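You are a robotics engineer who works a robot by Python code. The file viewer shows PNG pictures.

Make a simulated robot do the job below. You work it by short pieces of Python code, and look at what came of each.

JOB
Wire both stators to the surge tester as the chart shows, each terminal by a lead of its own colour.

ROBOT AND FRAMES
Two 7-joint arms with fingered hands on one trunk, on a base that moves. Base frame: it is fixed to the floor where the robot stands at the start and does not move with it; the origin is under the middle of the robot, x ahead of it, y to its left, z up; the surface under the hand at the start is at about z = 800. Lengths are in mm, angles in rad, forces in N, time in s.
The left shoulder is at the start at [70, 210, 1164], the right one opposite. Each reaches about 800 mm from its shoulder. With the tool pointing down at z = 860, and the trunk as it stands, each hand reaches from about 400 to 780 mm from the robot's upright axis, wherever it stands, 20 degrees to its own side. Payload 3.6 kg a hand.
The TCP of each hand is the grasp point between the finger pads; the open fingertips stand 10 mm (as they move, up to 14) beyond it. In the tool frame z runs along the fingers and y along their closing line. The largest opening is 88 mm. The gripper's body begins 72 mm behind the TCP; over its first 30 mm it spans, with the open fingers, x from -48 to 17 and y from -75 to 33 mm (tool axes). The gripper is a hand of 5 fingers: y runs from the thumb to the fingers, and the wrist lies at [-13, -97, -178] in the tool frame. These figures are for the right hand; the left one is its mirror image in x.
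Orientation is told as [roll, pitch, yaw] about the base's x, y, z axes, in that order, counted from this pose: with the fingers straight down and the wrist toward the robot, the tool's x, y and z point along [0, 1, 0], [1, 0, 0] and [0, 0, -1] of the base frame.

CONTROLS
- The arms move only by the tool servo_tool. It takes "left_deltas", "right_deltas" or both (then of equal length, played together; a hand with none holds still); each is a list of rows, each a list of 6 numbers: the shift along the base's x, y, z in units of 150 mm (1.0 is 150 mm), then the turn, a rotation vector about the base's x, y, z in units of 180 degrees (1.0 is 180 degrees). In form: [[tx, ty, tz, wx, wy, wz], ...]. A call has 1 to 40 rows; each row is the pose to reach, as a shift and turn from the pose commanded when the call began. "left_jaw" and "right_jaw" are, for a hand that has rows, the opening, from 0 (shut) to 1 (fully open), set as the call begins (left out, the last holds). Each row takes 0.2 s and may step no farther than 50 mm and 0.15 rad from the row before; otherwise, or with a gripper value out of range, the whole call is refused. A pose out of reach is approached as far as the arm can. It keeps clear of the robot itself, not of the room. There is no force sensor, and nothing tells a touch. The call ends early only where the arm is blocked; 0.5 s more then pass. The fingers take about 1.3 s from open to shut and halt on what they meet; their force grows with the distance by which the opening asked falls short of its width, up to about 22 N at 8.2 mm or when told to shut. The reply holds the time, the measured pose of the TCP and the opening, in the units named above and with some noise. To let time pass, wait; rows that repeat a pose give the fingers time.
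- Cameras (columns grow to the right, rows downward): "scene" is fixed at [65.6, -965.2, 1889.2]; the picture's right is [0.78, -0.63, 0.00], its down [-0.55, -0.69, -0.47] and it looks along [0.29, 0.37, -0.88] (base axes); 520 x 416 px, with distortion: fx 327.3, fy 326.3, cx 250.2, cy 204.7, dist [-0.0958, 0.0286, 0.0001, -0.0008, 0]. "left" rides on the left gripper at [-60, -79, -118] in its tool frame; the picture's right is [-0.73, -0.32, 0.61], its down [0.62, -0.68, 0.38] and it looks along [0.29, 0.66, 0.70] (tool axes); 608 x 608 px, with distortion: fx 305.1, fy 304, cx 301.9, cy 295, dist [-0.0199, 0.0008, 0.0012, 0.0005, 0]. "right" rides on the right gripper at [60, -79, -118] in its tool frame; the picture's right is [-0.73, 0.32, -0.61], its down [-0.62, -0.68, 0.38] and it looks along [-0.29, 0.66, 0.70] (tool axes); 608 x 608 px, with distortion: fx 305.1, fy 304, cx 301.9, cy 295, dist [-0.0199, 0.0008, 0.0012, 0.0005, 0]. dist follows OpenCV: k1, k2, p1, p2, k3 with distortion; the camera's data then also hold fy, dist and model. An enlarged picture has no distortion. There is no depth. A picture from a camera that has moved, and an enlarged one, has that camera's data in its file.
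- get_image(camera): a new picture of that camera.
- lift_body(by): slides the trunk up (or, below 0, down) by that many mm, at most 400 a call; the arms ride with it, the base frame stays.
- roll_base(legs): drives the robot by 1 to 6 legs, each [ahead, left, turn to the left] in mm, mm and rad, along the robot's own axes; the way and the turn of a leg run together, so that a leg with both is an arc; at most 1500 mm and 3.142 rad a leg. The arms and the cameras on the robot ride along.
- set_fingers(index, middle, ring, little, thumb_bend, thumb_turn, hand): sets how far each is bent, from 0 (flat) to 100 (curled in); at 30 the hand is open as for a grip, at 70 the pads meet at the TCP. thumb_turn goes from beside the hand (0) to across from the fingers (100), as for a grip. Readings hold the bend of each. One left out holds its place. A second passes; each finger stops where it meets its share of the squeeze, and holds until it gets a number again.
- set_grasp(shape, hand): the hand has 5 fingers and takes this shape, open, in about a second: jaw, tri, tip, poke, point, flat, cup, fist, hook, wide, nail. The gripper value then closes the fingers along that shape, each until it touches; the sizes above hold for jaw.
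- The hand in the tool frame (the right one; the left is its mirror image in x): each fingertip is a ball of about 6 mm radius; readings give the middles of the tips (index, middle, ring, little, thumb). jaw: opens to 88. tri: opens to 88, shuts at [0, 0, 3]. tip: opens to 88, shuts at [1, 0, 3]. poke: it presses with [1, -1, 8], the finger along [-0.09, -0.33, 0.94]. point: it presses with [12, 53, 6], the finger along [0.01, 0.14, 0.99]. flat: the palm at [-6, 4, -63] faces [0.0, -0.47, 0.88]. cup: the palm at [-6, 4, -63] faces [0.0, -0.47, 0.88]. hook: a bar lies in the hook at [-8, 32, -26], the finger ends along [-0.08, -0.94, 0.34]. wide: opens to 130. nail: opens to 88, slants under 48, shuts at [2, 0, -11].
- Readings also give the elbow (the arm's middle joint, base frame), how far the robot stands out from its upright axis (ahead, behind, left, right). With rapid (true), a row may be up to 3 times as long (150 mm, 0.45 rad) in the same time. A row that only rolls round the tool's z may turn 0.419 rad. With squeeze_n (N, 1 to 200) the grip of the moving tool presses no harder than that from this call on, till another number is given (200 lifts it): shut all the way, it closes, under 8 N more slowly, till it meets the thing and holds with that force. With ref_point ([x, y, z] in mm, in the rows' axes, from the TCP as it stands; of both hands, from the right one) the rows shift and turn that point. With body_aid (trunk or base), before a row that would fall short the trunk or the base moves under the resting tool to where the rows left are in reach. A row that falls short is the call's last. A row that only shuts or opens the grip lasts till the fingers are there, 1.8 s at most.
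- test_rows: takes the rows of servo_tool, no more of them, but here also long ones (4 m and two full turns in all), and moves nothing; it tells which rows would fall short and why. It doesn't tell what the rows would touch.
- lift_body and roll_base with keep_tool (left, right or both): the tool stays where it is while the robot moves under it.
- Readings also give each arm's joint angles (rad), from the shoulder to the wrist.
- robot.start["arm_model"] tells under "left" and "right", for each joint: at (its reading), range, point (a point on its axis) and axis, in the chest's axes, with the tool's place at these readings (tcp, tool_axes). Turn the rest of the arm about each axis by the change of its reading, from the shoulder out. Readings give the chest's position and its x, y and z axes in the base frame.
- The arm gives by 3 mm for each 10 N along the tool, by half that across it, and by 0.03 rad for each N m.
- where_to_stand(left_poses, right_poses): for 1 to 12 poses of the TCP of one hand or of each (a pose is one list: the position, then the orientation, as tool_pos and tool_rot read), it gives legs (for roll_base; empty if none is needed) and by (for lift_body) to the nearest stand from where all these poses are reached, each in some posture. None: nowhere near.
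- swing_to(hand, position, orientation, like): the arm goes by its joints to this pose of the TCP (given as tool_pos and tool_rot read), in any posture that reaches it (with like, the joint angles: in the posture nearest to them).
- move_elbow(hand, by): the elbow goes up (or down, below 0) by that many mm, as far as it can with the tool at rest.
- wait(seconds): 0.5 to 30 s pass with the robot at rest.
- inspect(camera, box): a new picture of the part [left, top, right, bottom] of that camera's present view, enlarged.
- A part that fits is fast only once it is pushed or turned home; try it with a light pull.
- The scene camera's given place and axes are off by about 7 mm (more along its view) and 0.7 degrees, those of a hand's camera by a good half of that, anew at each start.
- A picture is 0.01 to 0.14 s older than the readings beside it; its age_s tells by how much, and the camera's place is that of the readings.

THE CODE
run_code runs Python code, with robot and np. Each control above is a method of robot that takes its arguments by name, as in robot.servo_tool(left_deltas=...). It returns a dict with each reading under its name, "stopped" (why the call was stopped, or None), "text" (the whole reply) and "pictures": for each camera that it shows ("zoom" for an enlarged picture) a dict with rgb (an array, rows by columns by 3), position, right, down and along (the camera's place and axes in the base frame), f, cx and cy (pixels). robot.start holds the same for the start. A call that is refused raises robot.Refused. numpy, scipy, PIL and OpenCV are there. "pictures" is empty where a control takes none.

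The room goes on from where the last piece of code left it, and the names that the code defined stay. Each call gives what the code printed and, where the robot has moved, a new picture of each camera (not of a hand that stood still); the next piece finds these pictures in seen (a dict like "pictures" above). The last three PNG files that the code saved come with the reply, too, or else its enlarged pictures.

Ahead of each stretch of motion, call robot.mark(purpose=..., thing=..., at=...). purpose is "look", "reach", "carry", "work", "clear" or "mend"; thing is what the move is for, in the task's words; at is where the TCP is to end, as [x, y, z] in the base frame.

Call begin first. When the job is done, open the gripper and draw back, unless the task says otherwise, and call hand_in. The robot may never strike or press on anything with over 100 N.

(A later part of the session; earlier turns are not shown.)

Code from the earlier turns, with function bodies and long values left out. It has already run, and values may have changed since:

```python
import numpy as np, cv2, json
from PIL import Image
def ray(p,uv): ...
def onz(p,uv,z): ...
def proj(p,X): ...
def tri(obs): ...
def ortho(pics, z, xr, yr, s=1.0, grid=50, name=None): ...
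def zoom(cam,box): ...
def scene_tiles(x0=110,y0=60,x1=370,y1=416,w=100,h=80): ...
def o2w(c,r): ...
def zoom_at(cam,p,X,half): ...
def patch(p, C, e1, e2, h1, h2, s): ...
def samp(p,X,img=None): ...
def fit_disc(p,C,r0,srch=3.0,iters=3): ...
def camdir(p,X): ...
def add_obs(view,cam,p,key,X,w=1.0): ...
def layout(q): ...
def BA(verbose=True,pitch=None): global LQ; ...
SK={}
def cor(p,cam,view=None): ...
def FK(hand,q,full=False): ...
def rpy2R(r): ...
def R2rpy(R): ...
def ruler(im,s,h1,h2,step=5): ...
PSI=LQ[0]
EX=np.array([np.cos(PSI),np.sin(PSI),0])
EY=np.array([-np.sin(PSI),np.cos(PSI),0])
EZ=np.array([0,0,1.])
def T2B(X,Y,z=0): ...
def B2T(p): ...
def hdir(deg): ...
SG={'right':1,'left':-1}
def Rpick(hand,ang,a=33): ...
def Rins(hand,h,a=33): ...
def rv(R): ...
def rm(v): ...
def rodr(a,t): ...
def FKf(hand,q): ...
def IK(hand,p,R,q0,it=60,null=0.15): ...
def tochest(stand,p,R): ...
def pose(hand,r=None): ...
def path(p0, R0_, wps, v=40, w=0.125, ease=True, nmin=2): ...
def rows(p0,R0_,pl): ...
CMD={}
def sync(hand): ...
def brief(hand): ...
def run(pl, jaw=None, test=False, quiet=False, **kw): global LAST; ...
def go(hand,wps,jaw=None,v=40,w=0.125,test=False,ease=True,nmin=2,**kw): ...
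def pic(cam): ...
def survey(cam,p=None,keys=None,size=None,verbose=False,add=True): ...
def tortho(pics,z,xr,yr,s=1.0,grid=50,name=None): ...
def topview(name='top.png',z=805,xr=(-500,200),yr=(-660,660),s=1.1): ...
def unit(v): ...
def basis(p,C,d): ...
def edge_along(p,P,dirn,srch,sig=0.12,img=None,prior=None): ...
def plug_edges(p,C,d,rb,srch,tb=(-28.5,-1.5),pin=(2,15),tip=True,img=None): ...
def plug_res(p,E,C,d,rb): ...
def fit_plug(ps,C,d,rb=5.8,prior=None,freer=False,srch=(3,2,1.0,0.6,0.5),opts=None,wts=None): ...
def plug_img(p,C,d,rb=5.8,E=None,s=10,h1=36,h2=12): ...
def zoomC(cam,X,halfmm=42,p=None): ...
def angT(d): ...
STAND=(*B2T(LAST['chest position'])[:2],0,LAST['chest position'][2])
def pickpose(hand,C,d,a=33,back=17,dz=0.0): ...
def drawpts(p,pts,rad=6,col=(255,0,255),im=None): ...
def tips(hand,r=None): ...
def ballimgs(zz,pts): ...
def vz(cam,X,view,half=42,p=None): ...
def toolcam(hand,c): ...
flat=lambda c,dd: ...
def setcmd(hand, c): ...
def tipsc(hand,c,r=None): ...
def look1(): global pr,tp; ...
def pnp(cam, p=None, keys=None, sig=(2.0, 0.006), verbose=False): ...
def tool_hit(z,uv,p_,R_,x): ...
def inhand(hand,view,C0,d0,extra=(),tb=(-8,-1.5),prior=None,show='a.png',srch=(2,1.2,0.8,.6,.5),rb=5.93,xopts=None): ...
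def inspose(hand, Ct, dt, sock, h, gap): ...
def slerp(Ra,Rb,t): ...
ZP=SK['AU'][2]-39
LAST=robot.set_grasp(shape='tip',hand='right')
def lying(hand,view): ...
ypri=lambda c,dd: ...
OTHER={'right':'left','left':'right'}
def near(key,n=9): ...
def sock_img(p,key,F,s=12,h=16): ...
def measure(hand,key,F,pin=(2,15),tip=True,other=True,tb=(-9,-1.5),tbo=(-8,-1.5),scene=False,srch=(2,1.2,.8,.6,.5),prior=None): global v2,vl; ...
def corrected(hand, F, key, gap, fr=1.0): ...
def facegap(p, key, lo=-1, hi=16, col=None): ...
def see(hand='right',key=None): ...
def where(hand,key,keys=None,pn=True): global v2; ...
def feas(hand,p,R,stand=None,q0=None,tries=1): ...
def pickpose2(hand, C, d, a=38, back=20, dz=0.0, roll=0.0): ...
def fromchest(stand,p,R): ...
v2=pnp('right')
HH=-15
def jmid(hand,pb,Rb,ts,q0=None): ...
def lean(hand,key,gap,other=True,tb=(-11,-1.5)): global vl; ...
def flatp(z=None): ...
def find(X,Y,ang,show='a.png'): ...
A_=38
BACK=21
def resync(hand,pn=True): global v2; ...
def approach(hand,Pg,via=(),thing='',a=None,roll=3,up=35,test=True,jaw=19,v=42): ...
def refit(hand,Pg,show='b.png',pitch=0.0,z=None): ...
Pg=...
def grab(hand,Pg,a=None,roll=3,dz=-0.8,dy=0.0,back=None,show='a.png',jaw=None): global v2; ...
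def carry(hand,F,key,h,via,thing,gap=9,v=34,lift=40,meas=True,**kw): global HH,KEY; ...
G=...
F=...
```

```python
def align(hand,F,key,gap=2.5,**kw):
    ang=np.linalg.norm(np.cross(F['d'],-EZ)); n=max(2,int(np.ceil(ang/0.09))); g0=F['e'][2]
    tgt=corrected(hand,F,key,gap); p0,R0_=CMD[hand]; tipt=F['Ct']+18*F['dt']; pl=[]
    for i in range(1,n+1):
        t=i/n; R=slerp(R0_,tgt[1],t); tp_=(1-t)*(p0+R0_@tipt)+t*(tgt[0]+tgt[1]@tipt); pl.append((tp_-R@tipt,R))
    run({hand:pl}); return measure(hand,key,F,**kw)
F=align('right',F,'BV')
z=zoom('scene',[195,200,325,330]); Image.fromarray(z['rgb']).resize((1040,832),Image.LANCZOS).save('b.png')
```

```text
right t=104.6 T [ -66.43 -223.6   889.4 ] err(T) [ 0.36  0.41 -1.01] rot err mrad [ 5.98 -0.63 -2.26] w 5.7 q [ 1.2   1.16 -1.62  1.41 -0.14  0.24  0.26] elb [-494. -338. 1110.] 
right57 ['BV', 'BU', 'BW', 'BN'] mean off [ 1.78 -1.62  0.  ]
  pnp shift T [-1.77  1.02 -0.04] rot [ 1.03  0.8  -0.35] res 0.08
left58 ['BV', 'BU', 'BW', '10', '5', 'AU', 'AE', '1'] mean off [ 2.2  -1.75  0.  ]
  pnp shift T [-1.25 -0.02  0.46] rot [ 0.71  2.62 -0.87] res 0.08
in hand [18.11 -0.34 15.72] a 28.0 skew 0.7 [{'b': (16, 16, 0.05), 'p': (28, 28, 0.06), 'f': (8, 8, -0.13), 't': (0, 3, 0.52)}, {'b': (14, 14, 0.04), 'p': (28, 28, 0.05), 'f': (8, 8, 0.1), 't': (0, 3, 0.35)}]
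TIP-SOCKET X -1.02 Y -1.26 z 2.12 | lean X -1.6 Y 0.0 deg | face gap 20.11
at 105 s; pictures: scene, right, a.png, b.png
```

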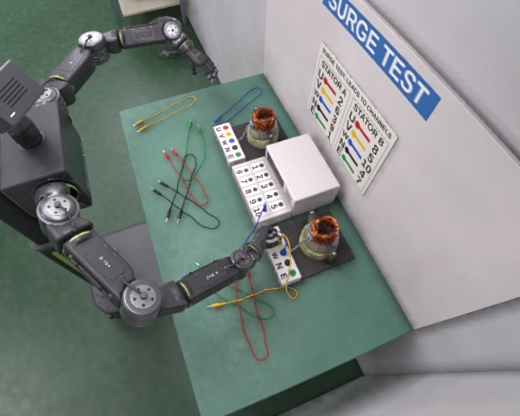

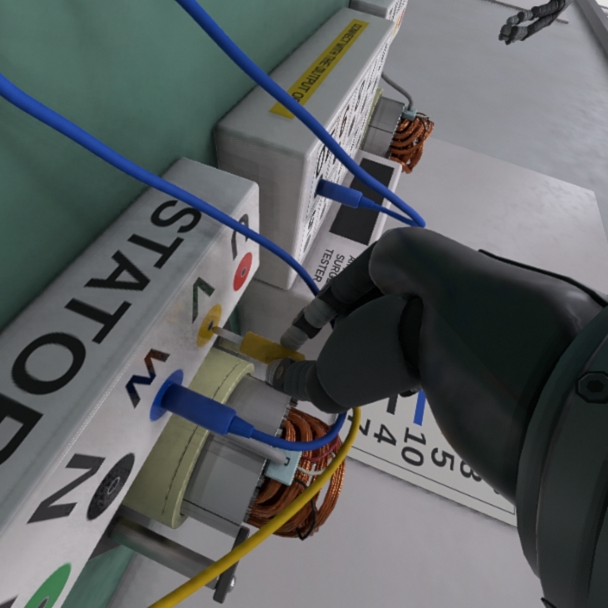

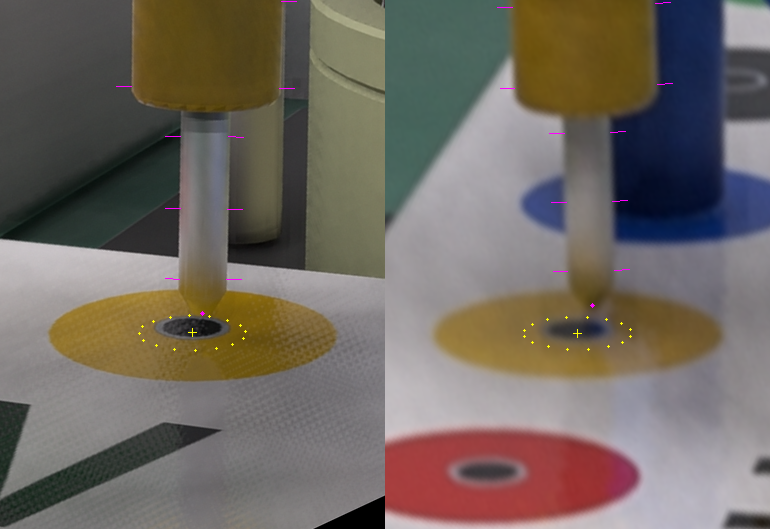

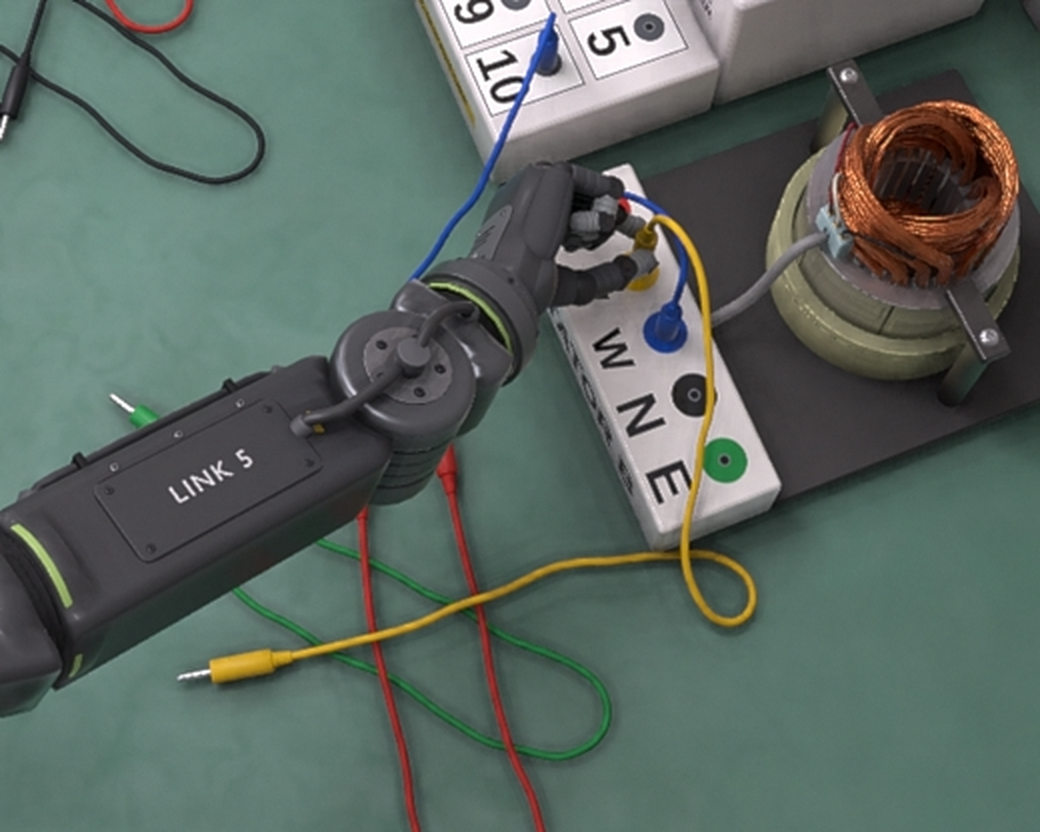

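```python
def enter(hand,F,key,thing,lead=(0,0)):
    robot.mark(purpose='work',thing=thing,at=corrected(hand,F,key,-18)[0].round().tolist())
    l=lead[0]*EX+lead[1]*EY
    run({hand:[(p+l,R) for p,R in [corrected(hand,F,key,g) for g in (1.8,-0.5,-4,-8,-12.5)]]})
    m=where(hand,key); see(hand,key); return m
m=enter('right',F,'BV','yellow lead plug into stator B terminal V',lead=(0.5,0))
```

```text
right t=106.6 T [ -64.65 -222.6   876.  ] err(T) [1.77 0.11 0.34] rot err mrad [ 2.47 -0.64  1.25] w 5.6 q [ 1.07  1.14 -1.49  1.38 -0.1   0.25  0.15] elb [-496. -331. 1090.] 
right59 ['BU', 'BW', 'BN'] mean off [ 1.47 -0.15  0.  ]
  pnp shift T [-0.78  0.05 -0.08] rot [-0.83  0.35 -1.19] res 0.08
pinch rel socket h -2.3 y 1.2 z 28.2 gap [5.4  5.5  5.55 5.1  4.95 4.8 ] [1.1, 8.2, 4.1] [-1.2, -10.2, 2.6]
at 107 s; pictures: scene, right, b.png
```

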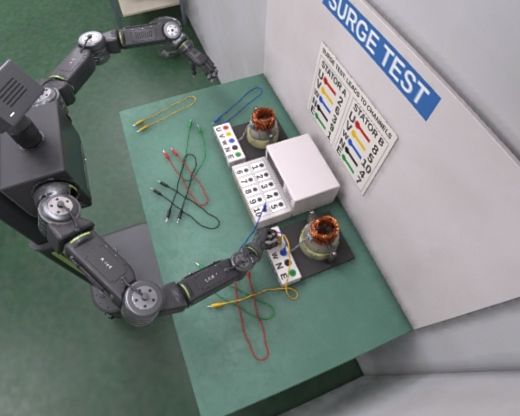

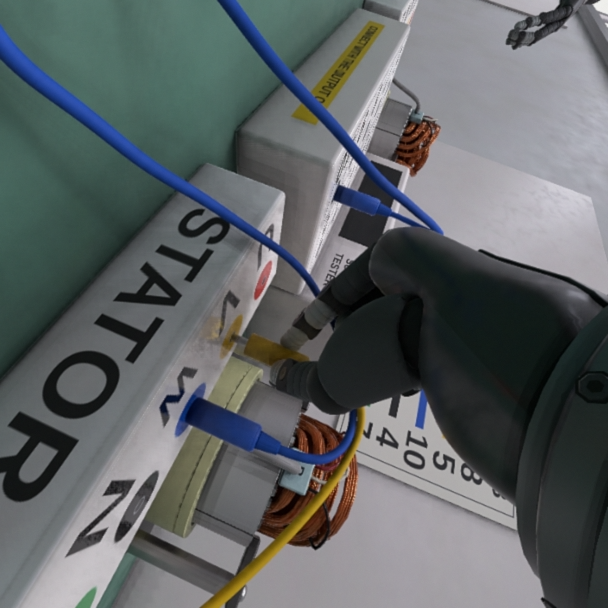

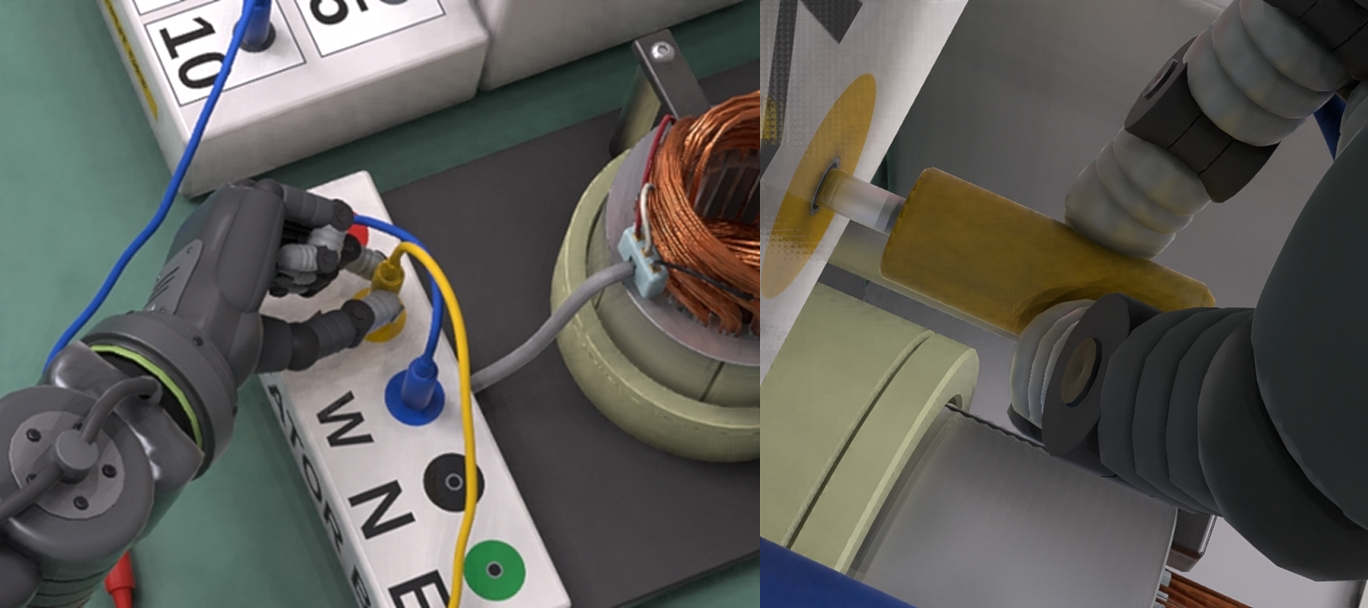

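```python
def frame(hand):
    R=CMD[hand][1]; y=unit(R[:,1]*[1,1,0]); h_=unit(R[:,2]*[1,1,0]); return unit(h_-y*(h_@y)),y
def gapimg(hand,key,other=True):
    ims=[sock_img(vz(hand,SK[key]+5*EZ,v2,22),key,None,s=16,h=12)]
    if other: ims.append(sock_img(vz(OTHER[hand],SK[key]+5*EZ,pnp(OTHER[hand],keys=list(dict.fromkeys(near(key,7)+['AU','AE','1','10','BE']))),22),key,None,s=16,h=12))
    for im in ims:
        H,W=im.shape[:2]
    Image.fromarray(np.hstack(ims)).save('a.png')
def press(hand,key,m,gap,over=12,ky=4.2,h0=-2.2,other=True):
    p0,Rr=CMD[hand]; h_,y=frame(hand); dh=np.clip(h0-m@h_,-2,2.5)+0.5; dy=-(m@y); T=gap+over; pl=[]
    for g in np.r_[1,np.linspace(4,T,6)]:
        t=min(1,g/(0.6*T)); pl.append((p0-g*EZ+dh*h_*min(1,g/3)+(dy*min(1,g/3)-ky*t)*y,Rr))
    run({hand:pl},squeeze_n=22); m=where(hand,key); gapimg(hand,key,other); see(hand,key); return m
m=press('right','BV',m,8.5)
```

```text
right t=108.6 T [ -70.67 -223.81  863.4 ] err(T) [-3.87  4.28  8.24] rot err mrad [  2.7  -10.93   3.36] w 0.0 q [ 0.98  1.12 -1.41  1.34 -0.06  0.28  0.07] elb [-496. -331. 1080.] 
right60 [] mean off None
pinch rel socket h -7.1 y -0.8 z 15.1 gap [2.65 2.7  2.75 1.55 1.5  1.35] [0.8, 5.7, 4.1] [-5.4, -2.0, 0.3]
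left61 ['BU', '10', '5', 'AU', 'AE', '1'] mean off [1.26 3.65 0.  ]
  pnp shift T [-0.48 -0.39  1.53] rot [-0.9   2.82  0.08] res 0.07
at 109 s; pictures: scene, right, a.png, b.png
```

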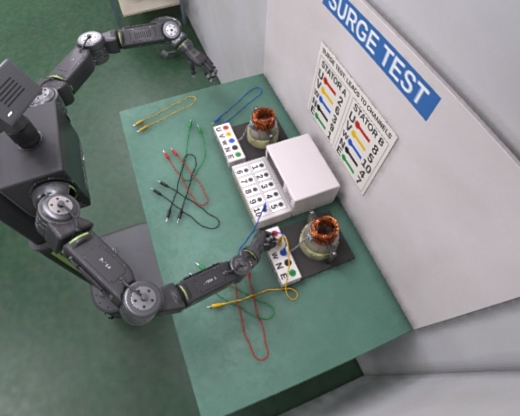

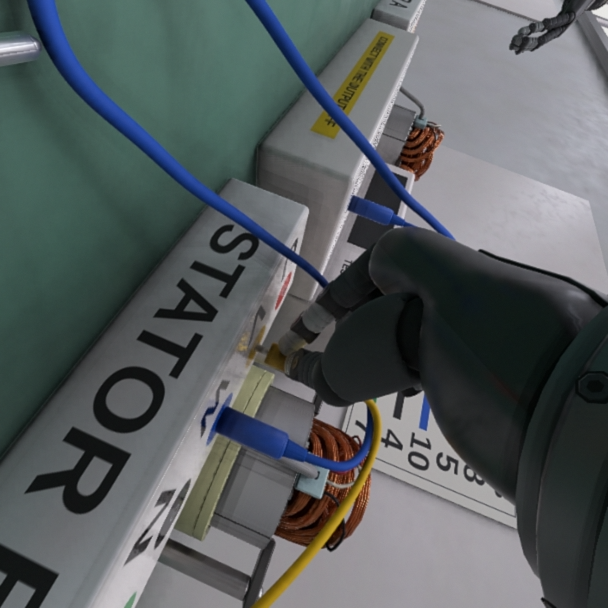

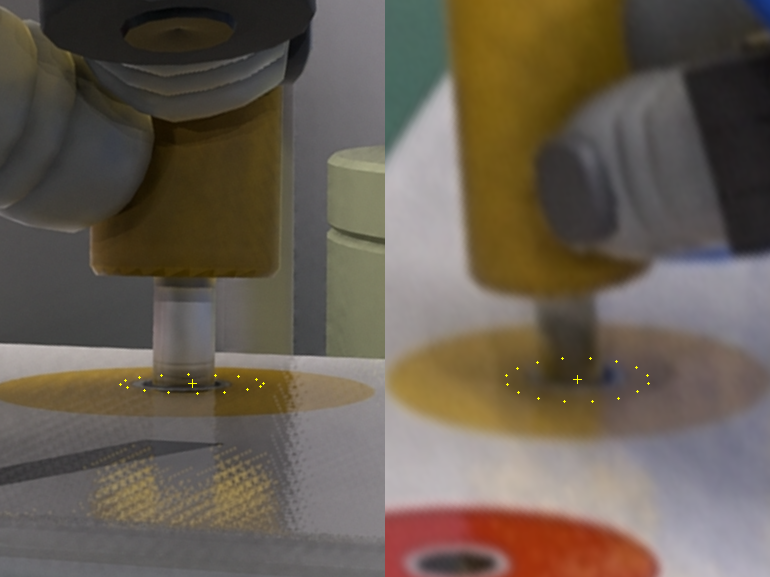

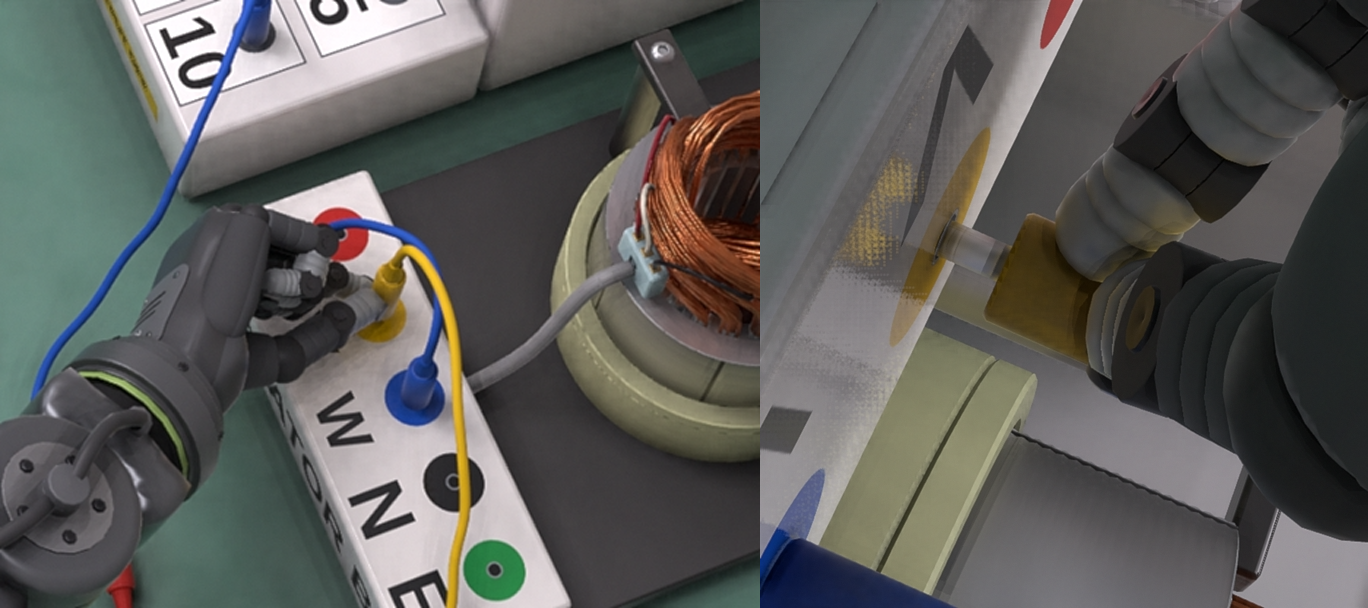

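```python
p0,Rr=CMD['right']; h_,y=frame('right')
# free-air offset: the command stands 8 mm lower, 5.6 mm farther and 4.2 mm nearer the thumb than the hand
p1=p0+(8+18.5)*EZ+(7.1-5.6)*h_+(0.8+4.2)*y
robot.mark(purpose='mend',thing='yellow plug in stator B terminal V',at=p1.round().tolist())
r=run({'right':[(p0+5*EZ-2*h_+2*y,Rr),(p0+11*EZ-2*h_+4.5*y,Rr),(p1-8*EZ-1*h_,Rr),(p1,Rr)]},jaw={'right':17/88})
def sock_img2(p,key,s=14,h=13,top=40):
    S_=SK[key]; v=unit(S_-p['position']); n=unit(np.cross(v,EZ)); m=unit(np.cross(EZ,n)); m=-m if m@v<0 else m
    c0=S_+(top/2-3)*EZ; im=patch(p,c0,n,-EZ,h,top/2+3,s).copy(); H,W=im.shape[:2]
    def px(x):
        w=x-p['position']; y=p['position']+w*((c0-p['position'])@m)/(w@m)-c0; return (int(round(W//2+s*(y@n))),int(round(H//2-s*y[2])))
    for z in range(0,13):
        a=px(S_+z*EZ-5.7*m); L=12 if z%5==0 else 5; cv2.line(im,(a[0]+int(2.4*s),a[1]),(a[0]+int(2.4*s)+L,a[1]),(0,255,255),1)
    for z in np.arange(0,top-4,2.0):
        for sg in (1,-1): cv2.circle(im,px(S_+z*EZ+sg*5.95*n),1,(255,0,255),-1)
    return im
def gapimg(hand,key,other=True):
    ims=[sock_img2(vz(hand,SK[key]+17*EZ,v2,30),key)]
    if other: ims.append(sock_img2(vz(OTHER[hand],SK[key]+17*EZ,pnp(OTHER[hand],keys=list(dict.fromkeys(near(key,7)+['AU','AV','AE','1','6','10','BE']))),30),key))
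    Image.fromarray(np.hstack(ims)).save('a.png')
m=where('right','BV'); gapimg('right','BV')
```

```text
right t=109.9 T [ -63.6  -222.26  879.9 ] err(T) [ 0.85  1.16 -1.76] rot err mrad [ 3.    2.47 -4.79] w 19.2 q [ 1.09  1.15 -1.52  1.39 -0.11  0.24  0.17] elb [-496. -331. 1097.] 
right62 ['BV', 'BU', 'BW', 'BN'] mean off [-1.09 -0.95  0.  ]
  pnp shift T [-0.3   0.86  0.34] rot [-1.51 -0.32  1.56] res 0.12
pinch rel socket h -0.7 y -0.1 z 32.4 gap [6.2  6.3  6.35 5.85 5.7  5.5 ] [-0.2, 14.6, 3.1] [-0.2, -15.5, 1.7]
left63 ['BU', '10', '5', '6', 'AU', 'AV', 'AE', '1'] mean off [-1.4  -0.35  0.  ]
  pnp shift T [ 0.8   0.9  -0.16] rot [-1.09  2.34  2.11] res 0.05
at 112 s; pictures: scene, right, a.png
```

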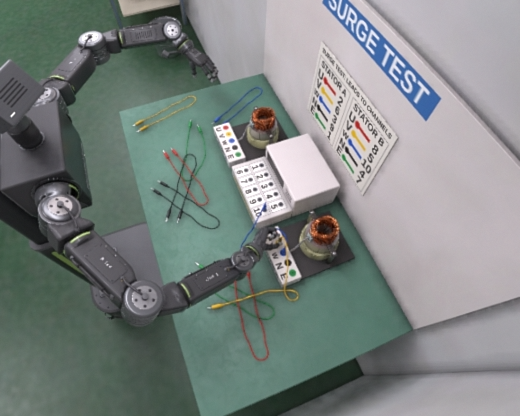

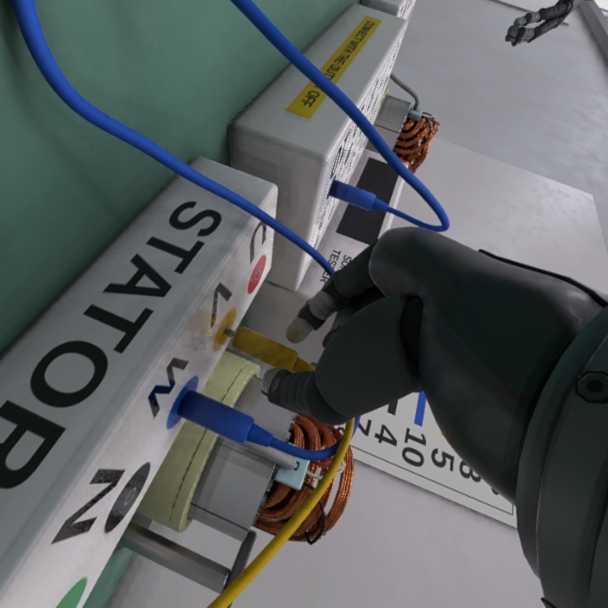

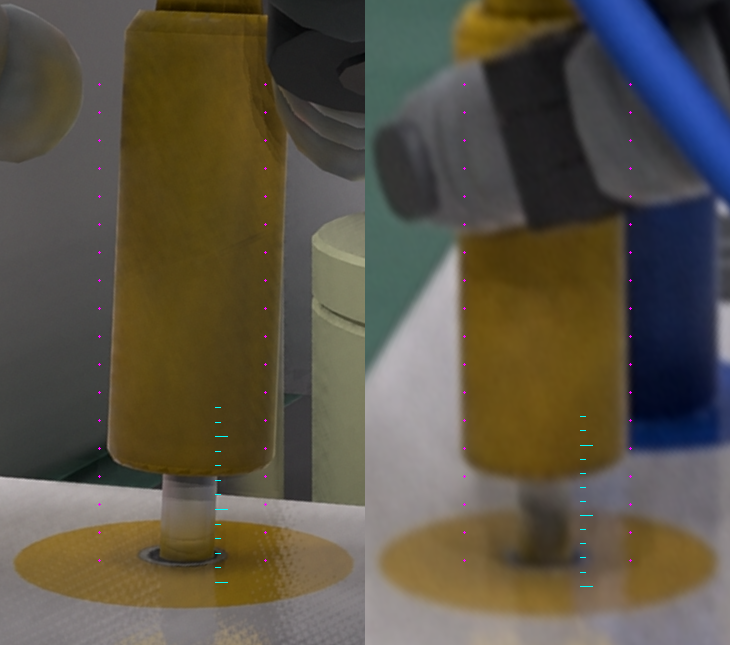

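```python
p0,Rr=CMD['right']; p1=p0+1.0*h_
robot.mark(purpose='work',thing='yellow lead plug into stator B terminal V',at=(p1-12*EZ).round().tolist())
r=run({'right':[(p1,Rr)]*3+[(p1-g*EZ,Rr) for g in (2.5,5,7.5,10)]},jaw={'right':0},squeeze_n=15)
m=where('right','BV'); gapimg('right','BV')
```

```text
right t=113.6 T [ -63.55 -223.4   875.4 ] err(T) [-0.09  0.19  3.74] rot err mrad [ 2.42 -2.88 -1.72] w 4.4 q [ 1.06  1.13 -1.48  1.37 -0.1   0.25  0.15] elb [-498. -330. 1092.] 
right64 ['BU', 'BW', 'BN'] mean off [-2.65  0.55  0.  ]
  pnp shift T [-0.83 -0.15  0.73] rot [ 0.03 -0.7  -1.24] res 0.06
pinch rel socket h -0.8 y 1.2 z 27.8 gap [4.9  4.95 4.95 5.   4.9  4.8 ] [0.8, 7.7, 3.8] [-1.7, -9.8, 2.2]
left65 ['BU', '10', '5', '6', 'AU', 'AV', 'AE', '1'] mean off [1.95 1.86 0.  ]
  pnp shift T [-0.43 -1.04  0.76] rot [-0.75  3.77 -0.63] res 0.1
at 114 s; pictures: scene, right, a.png
```

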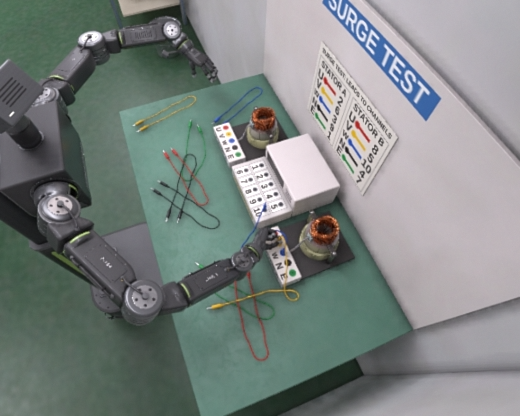

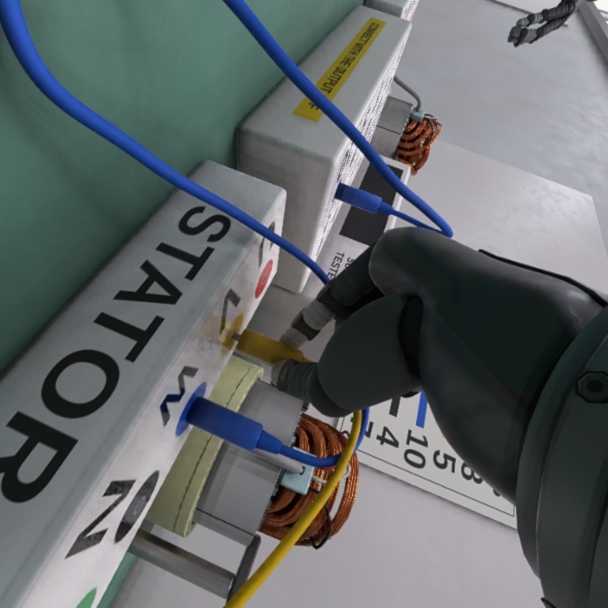

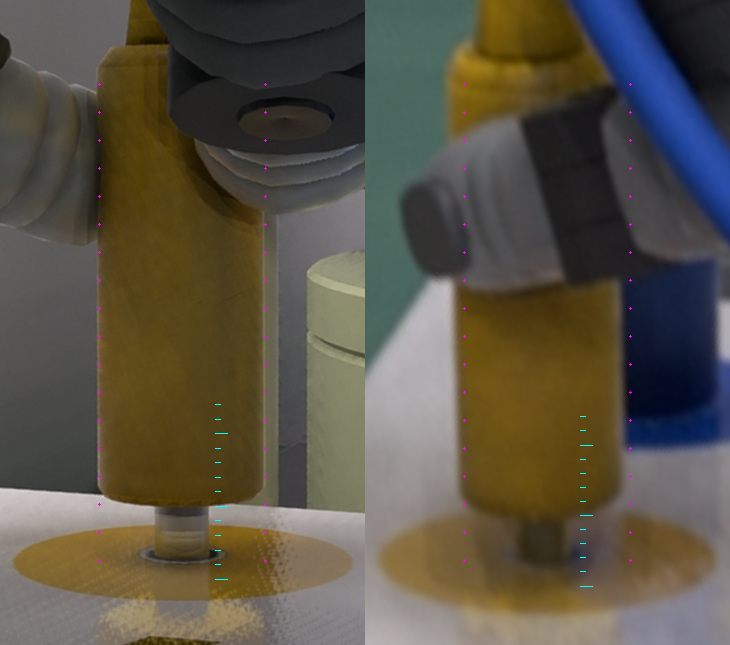

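```python
p0,Rr=CMD['right']
r=run({'right':[(p0-g*EZ-0.3*g*y,Rr) for g in (1,3,5,7,9)]},squeeze_n=22)
m=where('right','BV'); gapimg('right','BV')
```

```text
right t=115.0 T [ -63.55 -224.04  869.8 ] err(T) [0.38 2.22 7.14] rot err mrad [ 2.73 -8.7  -0.66] w 3.2 q [ 1.02  1.12 -1.45  1.34 -0.09  0.27  0.12] elb [-496. -328. 1084.] 
right66 ['BW', 'BN'] mean off [0.07 0.08 0.  ]
  pnp shift T [ 0.21 -0.08 -0.04] rot [-0.85  0.01  0.08] res 0.02
pinch rel socket h -1.6 y 0.1 z 21.7 gap [0.25 0.3  0.25 0.3  0.35 0.4 ] [0.8, 7.7, 3.8] [-3.0, -9.1, 1.7]
left67 ['BU', '10', '5', '6', 'AU', 'AV', 'AE', '1'] mean off [ 1.02 -0.24  0.  ]
  pnp shift T [-0.47 -0.07  0.52] rot [0.03 2.85 0.18] res 0.11
at 115 s; pictures: scene, right, a.png
```

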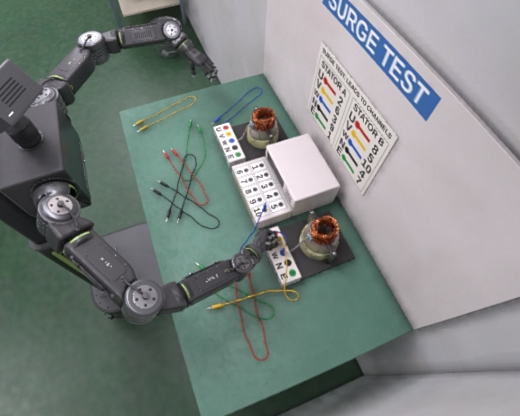

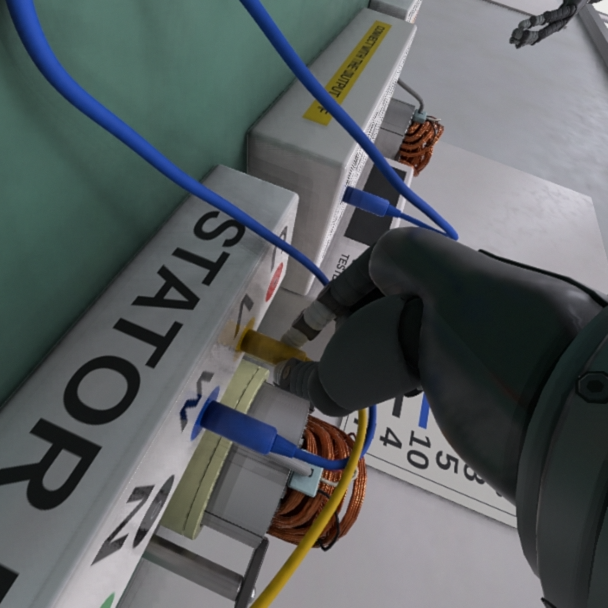

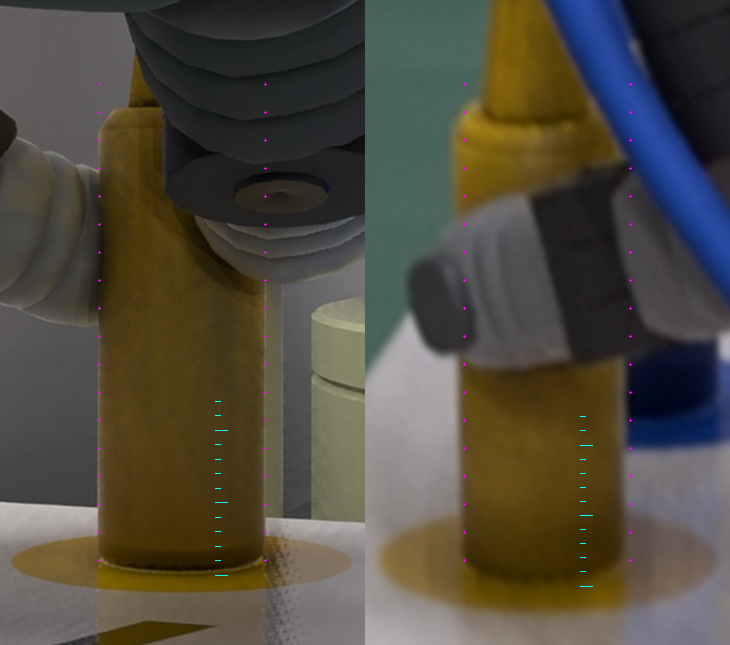

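```python
def pull(hand,key,thing,up=13,back=None):
    p0,Rr=CMD[hand]; h_,y=frame(hand); b=2.5*y if back is None else back
    robot.mark(purpose='work',thing='light pull on the '+thing,at=(p0+up*EZ).round().tolist())
    run({hand:[(p0+g*up*EZ+t*b,Rr) for g,t in ((0.35,0.5),(0.7,1),(1,1))]},squeeze_n=6)
    m=where(hand,key); Image.fromarray(sock_img2(vz(hand,SK[key]+17*EZ,v2,30),key,s=10)).save('c.png'); return m
m=pull('right','BV','yellow plug in terminal V')
o=topview(z=ZP,xr=(-480,50),yr=(-600,0),s=1.8)
```

```text
right t=116.1 T [ -63.78 -224.    873.5 ] err(T) [-0.28 -0.21 -2.16] rot err mrad [ 5.76  5.53 -2.85] w 1.9 q [ 1.07  1.13 -1.5   1.37 -0.11  0.25  0.16] elb [-497. -331. 1091.] 
right68 ['BU', 'BW', 'BN'] mean off [ 2.82 -1.38  0.  ]
  pnp shift T [-1.43  0.74 -0.26] rot [-0.26  0.72  0.13] res 0.07
pinch rel socket h -0.8 y -0.0 z 25.1 gap [0.7  0.65 0.6  0.4  0.4  0.4 ] [1.1, 9.2, 4.0] [0.3, -10.2, 3.5]
at 116 s; pictures: scene, right, c.png, top.png
```

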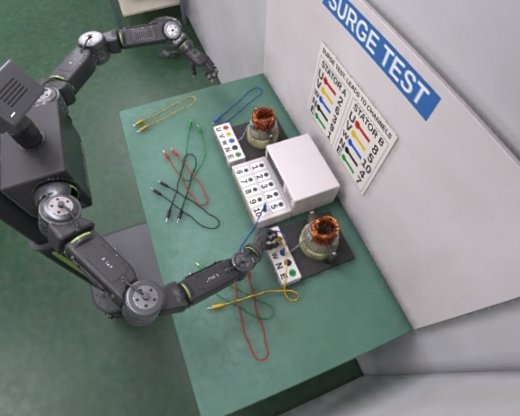

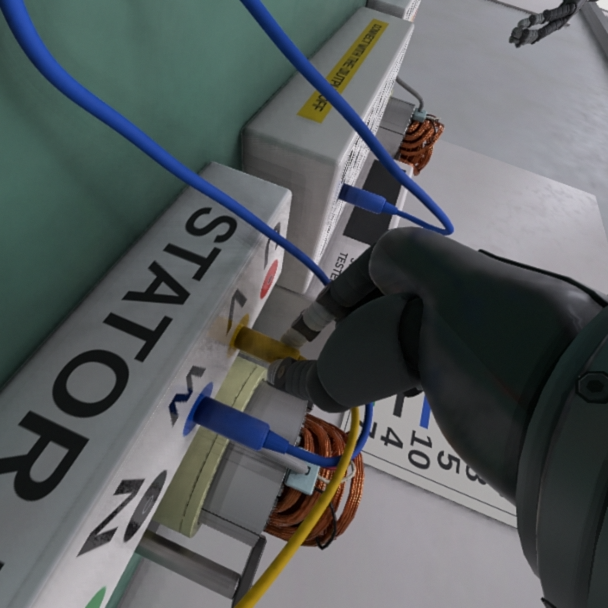

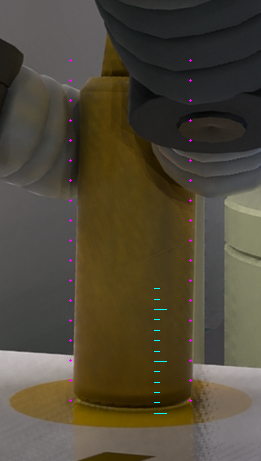

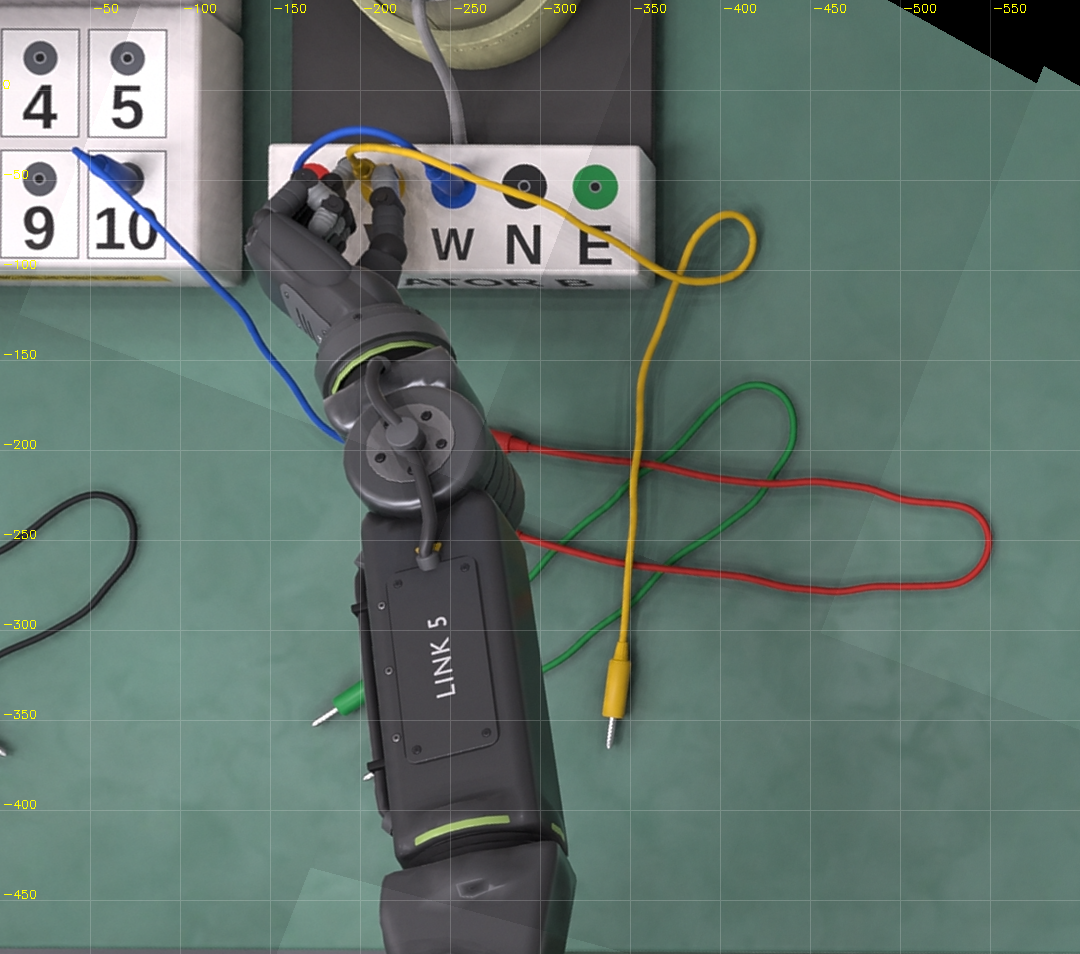

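```python
Pg=find(-348,-340.5,174,show=None)
q0=[1.2,1.6,-1.8,1.5,0,1.0,1.5]
for ang in (174,160,145):
    p,R=pickpose2('right',Pg[0],hdir(ang),a=38,back=21,roll=3)
    q,err,m,P=feas('right',p,R,q0=q0); print('here',ang,round(err,1),round(m,2),q)
p5,R5=inspose('right',np.array([16.,0,16.4]),np.array([.82,0,.57]),SK['5'],-55,5)
p,R=pickpose2('right',*Pg,a=38,back=21,roll=3)
for st in [(-699,50,0,1164),(-699,-30,0,1164),(-699,-100,0,1164),(-660,0,0,1164),(-660,-60,0,1164),(-660,0,0,1230),(-699,-60,0,1230)]:
    q,err,m,P=feas('right',p,R,st,q0=q0); q2,err2,m2,P2=feas('right',p5,R5,st,q0=[1,0.8,-1.4,1.4,0,-0.8,0.2]); print(st,round(err,1),round(m,2),q,'| 5:',round(err2,1),round(m2,2),q2)
```

```text
scene fit [-348.01 -339.99  806.93] 171.6 [{'b': (56, 56, -0.01), 'p': (14, 28, -0.26), 'f': (8, 8, 0.01), 't': (0, 3, -0.34)}]
here 174 168.3 0.0 [ 1.21  0.77 -2.23  0.18 -0.45  1.41  1.23]
here 160 140.4 0.0 [ 1.2   0.89 -2.16  0.27 -0.38  1.41  1.41]
here 145 101.0 0.0 [ 1.16  0.99 -2.08  0.39 -0.28  1.41  1.59]
(-699, 50, 0, 1164) 24.5 0.0 [ 1.46  0.99 -2.27  1.03 -0.51  1.41  1.61] | 5: 0.0 0.28 [ 1.21  0.39 -1.48  1.32  0.16 -1.14  0.32]
(-699, -30, 0, 1164) 0.0 0.08 [ 1.42  1.01 -2.11  1.3  -0.62  1.33  1.85] | 5: 0.0 0.22 [ 1.23  0.16 -1.51  1.15  0.15 -1.19  0.35]
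(-699, -100, 0, 1164) 0.0 0.21 [ 1.39  0.96 -2.03  1.45 -0.68  1.2   2.02] | 5: 0.0 0.24 [ 1.24 -0.08 -1.51  0.89  0.15 -1.17  0.35]
(-660, 0, 0, 1164) 0.0 0.08 [ 1.41  1.15 -2.1   1.41 -0.69  1.34  1.83] | 5: 0.0 0.11 [ 1.23  0.33 -1.55  1.44  0.15 -1.31  0.41]
(-660, -60, 0, 1164) 0.0 0.19 [ 1.37  1.12 -2.02  1.55 -0.74  1.22  1.98] | 5: 0.0 0.07 [ 1.21  0.15 -1.52  1.29  0.13 -1.34  0.4 ]
(-660, 0, 0, 1230) 0.0 0.13 [ 1.21  1.02 -2.05  1.2  -0.64  1.29  1.69] | 5: 0.0 0.23 [ 0.87  0.23 -1.17  1.29 -0.2  -1.18  0.21]
(-699, -60, 0, 1230) 0.0 0.17 [ 1.22  0.87 -2.03  1.17 -0.62  1.25  1.79] | 5: 0.0 0.35 [ 1.06 -0.02 -1.38  0.86 -0.07 -1.06  0.35]
at 116 s; pictures: 971_zoom.png
```

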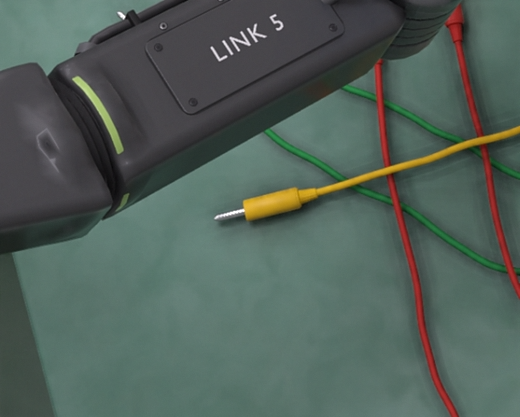

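```python
def leave(hand,thing,wps_fn,v=32):
    p0,Rr=CMD[hand]; h_,y=frame(hand); wps=[(p0-30*h_+5*EZ,Rr)]+wps_fn(p0,Rr,h_,y)
    pl=[(p0,Rr)]+path(p0,Rr,wps,v,0.14)
    if not run({hand:pl},test=True): return
    robot.mark(purpose='clear',thing=thing,at=wps[-1][0].round().tolist())
    run({hand:pl},jaw={hand:19/88},squeeze_n=8)
def roll_to(X,Y,hd=0.0):
    global LAST,STAND
    x,y,th0=LAST['robot x, y, heading']; ca=np.array(LAST['chest axes']); th0=np.arctan2(ca[0][1],ca[0][0]) if abs(np.arctan2(ca[0][1],ca[0][0])-th0)<0.05 else th0
    tg=T2B(X,Y)[:2]-np.array(LAST['chest position'][:2]); th=PSI+np.radians(hd)-th0
    if abs(th)<0.015: th=0.0
    leg=(rm([0,0,-th0-th/2])@np.r_[tg,0])[:2]
    LAST=robot.roll_base(legs=[[float(leg[0]),float(leg[1]),float(th)]])
    STAND=(*B2T(LAST['chest position'])[:2],hd,LAST['chest position'][2]); sync('right'); sync('left')
    print('stand',np.array(STAND),LAST['robot x, y, heading'],LAST['stopped'])
pG,RG=pickpose2('right',*Pg,a=38,back=21,roll=3)
leave('right','yellow plug in stator B terminal V',lambda p0,Rr,h_,y:[(p0-85*h_+35*EZ,slerp(Rr,RG,0.05)),(T2B(-215,-200,950),slerp(Rr,RG,0.25))])
robot.mark(purpose='reach',thing='yellow lead, other plug',at=pG.round().tolist())
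roll_to(-699,-70)
```

```text
8 rows: every row is in reach
right t=119.2 T [-213.   -200.47  948.9 ] err(T) [ 2.   -0.47 -1.1 ] rot err mrad [-2.34  0.74  0.35] w 18.9 q [ 2.26  1.54 -2.48  1.99 -1.27  0.55  1.72] elb [-599. -371. 1168.] 
stand [-699.39  -74.69    0.   1166.5 ] [-153.9, -374.0, -0.317] None
at 121 s; pictures: scene, right, left
```

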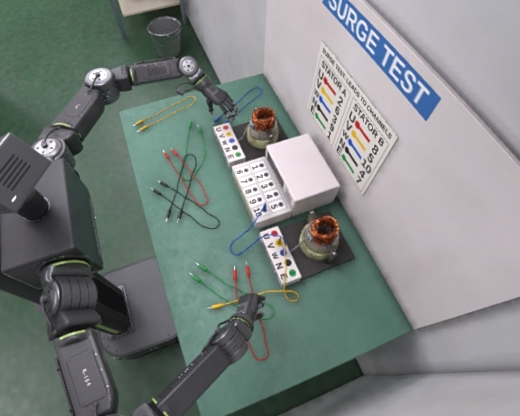

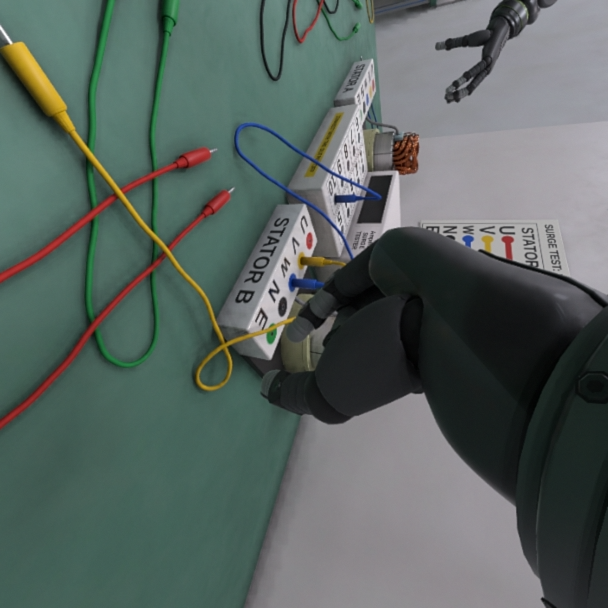

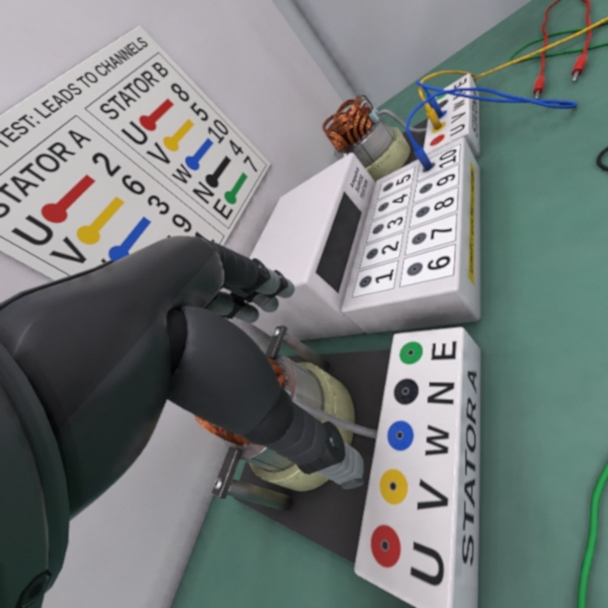

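```python
resync('right')
Pg=find(-348,-340.5,173,show=None)
if approach('right',Pg,via=[(T2B(-300,-375,910),0.7)],thing='yellow lead, other plug'):
    Pg=refit('right',Pg)
```

```text
right69 ['AN', '1', '6', '7', '8', '9', '10', '4', 'BU', 'BV', 'BW', 'BN', 'BE'] mean off [-2.29 -4.14  0.  ]
  pnp shift T [-1.76  0.14  0.97] rot [ 0.56 -1.28  1.22] res 0.07
scene fit [-348.06 -340.06  806.93] 172.1 [{'b': (54, 56, -0.03), 'p': (14, 28, -0.29), 'f': (8, 8, 0.03), 't': (0, 3, -0.43)}]
12 rows: every row is in reach
right t=124.1 T [-322.51 -338.86  844.3 ] err(T) [2.87 3.94 0.52] rot err mrad [ 4.4  -0.9   1.81] w 18.9 q [ 1.58  0.99 -2.2   1.48 -0.59  1.25  1.97] elb [-446. -527. 1150.] 
right70 ['AN', '6', '7', '8'] mean off [-3.02 -5.75  0.  ]
  pnp shift T [-1.    0.67  0.19] rot [ 1.94 -0.41  0.99] res 0.02
hand fit [-346.76 -339.54  806.93] 172.4 [{'b': (10, 10, 0.06), 'p': (12, 28, -0.37), 'f': (8, 8, 0.0), 't': (0, 3, -0.56)}]
at 124 s; pictures: scene, right, b.png
```

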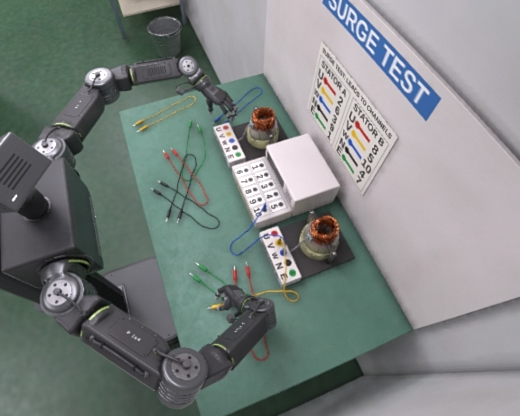

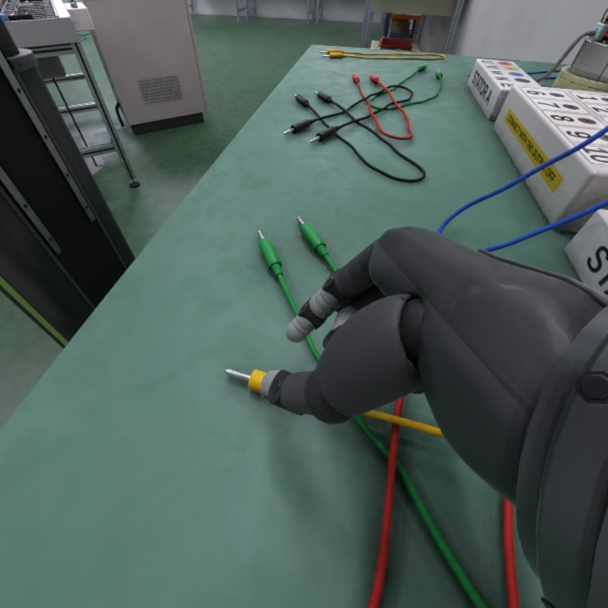

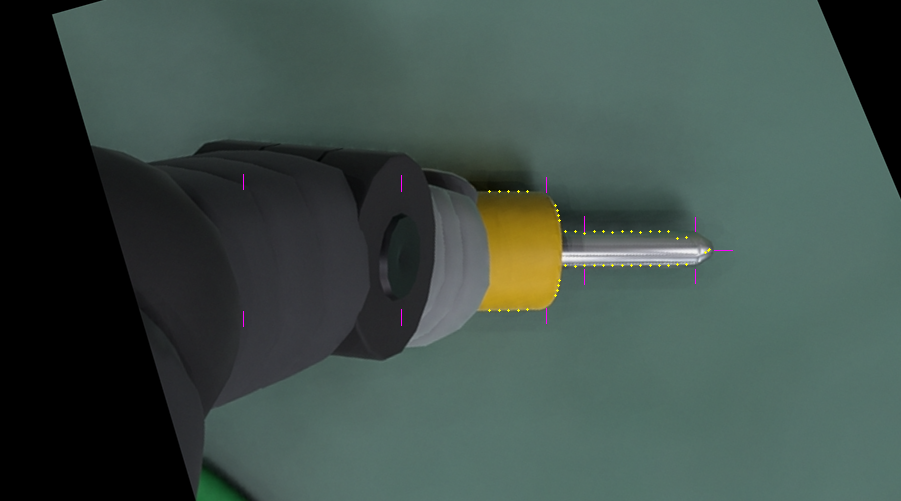

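```python
F=grab('right',Pg,a=39)
```

```text
right t=125.8 T [-323.21 -342.56  810.6 ] err(T) [ 0.84 -0.37  2.64] rot err mrad [-2.76 -1.96 -3.62] w 18.0 q [ 1.48  0.93 -2.19  1.38 -0.57  1.24  1.91] elb [-434. -517. 1128.] 
  open tips [1.1, 14.3, 3.3] [-0.1, -17.6, 2.8]
right t=127.6 T [-323.59 -342.36  810.5 ] err(T) [ 0.46 -0.18  2.54] rot err mrad [-1.42 -1.49 -0.67] w 6.6 q [ 1.48  0.93 -2.19  1.38 -0.57  1.24  1.91] elb [-434. -517. 1128.] 
  shut tips [1.9, 9.5, 3.1] [-0.9, -10.1, 2.7]
right71 [] mean off None
in hand C [14.75  0.01 17.74] d [0.759, 0.015, 0.65] a 40.6 skew 0.9 tip [28.42  0.28 29.44] [{'b': (20, 20, 0.06), 'p': (12, 28, -0.32), 'f': (8, 8, 0.01), 't': (3, 3, -0.11)}]
  grip 20.6 behind the face, off the line 1.8
at 128 s; pictures: scene, right, a.png
```

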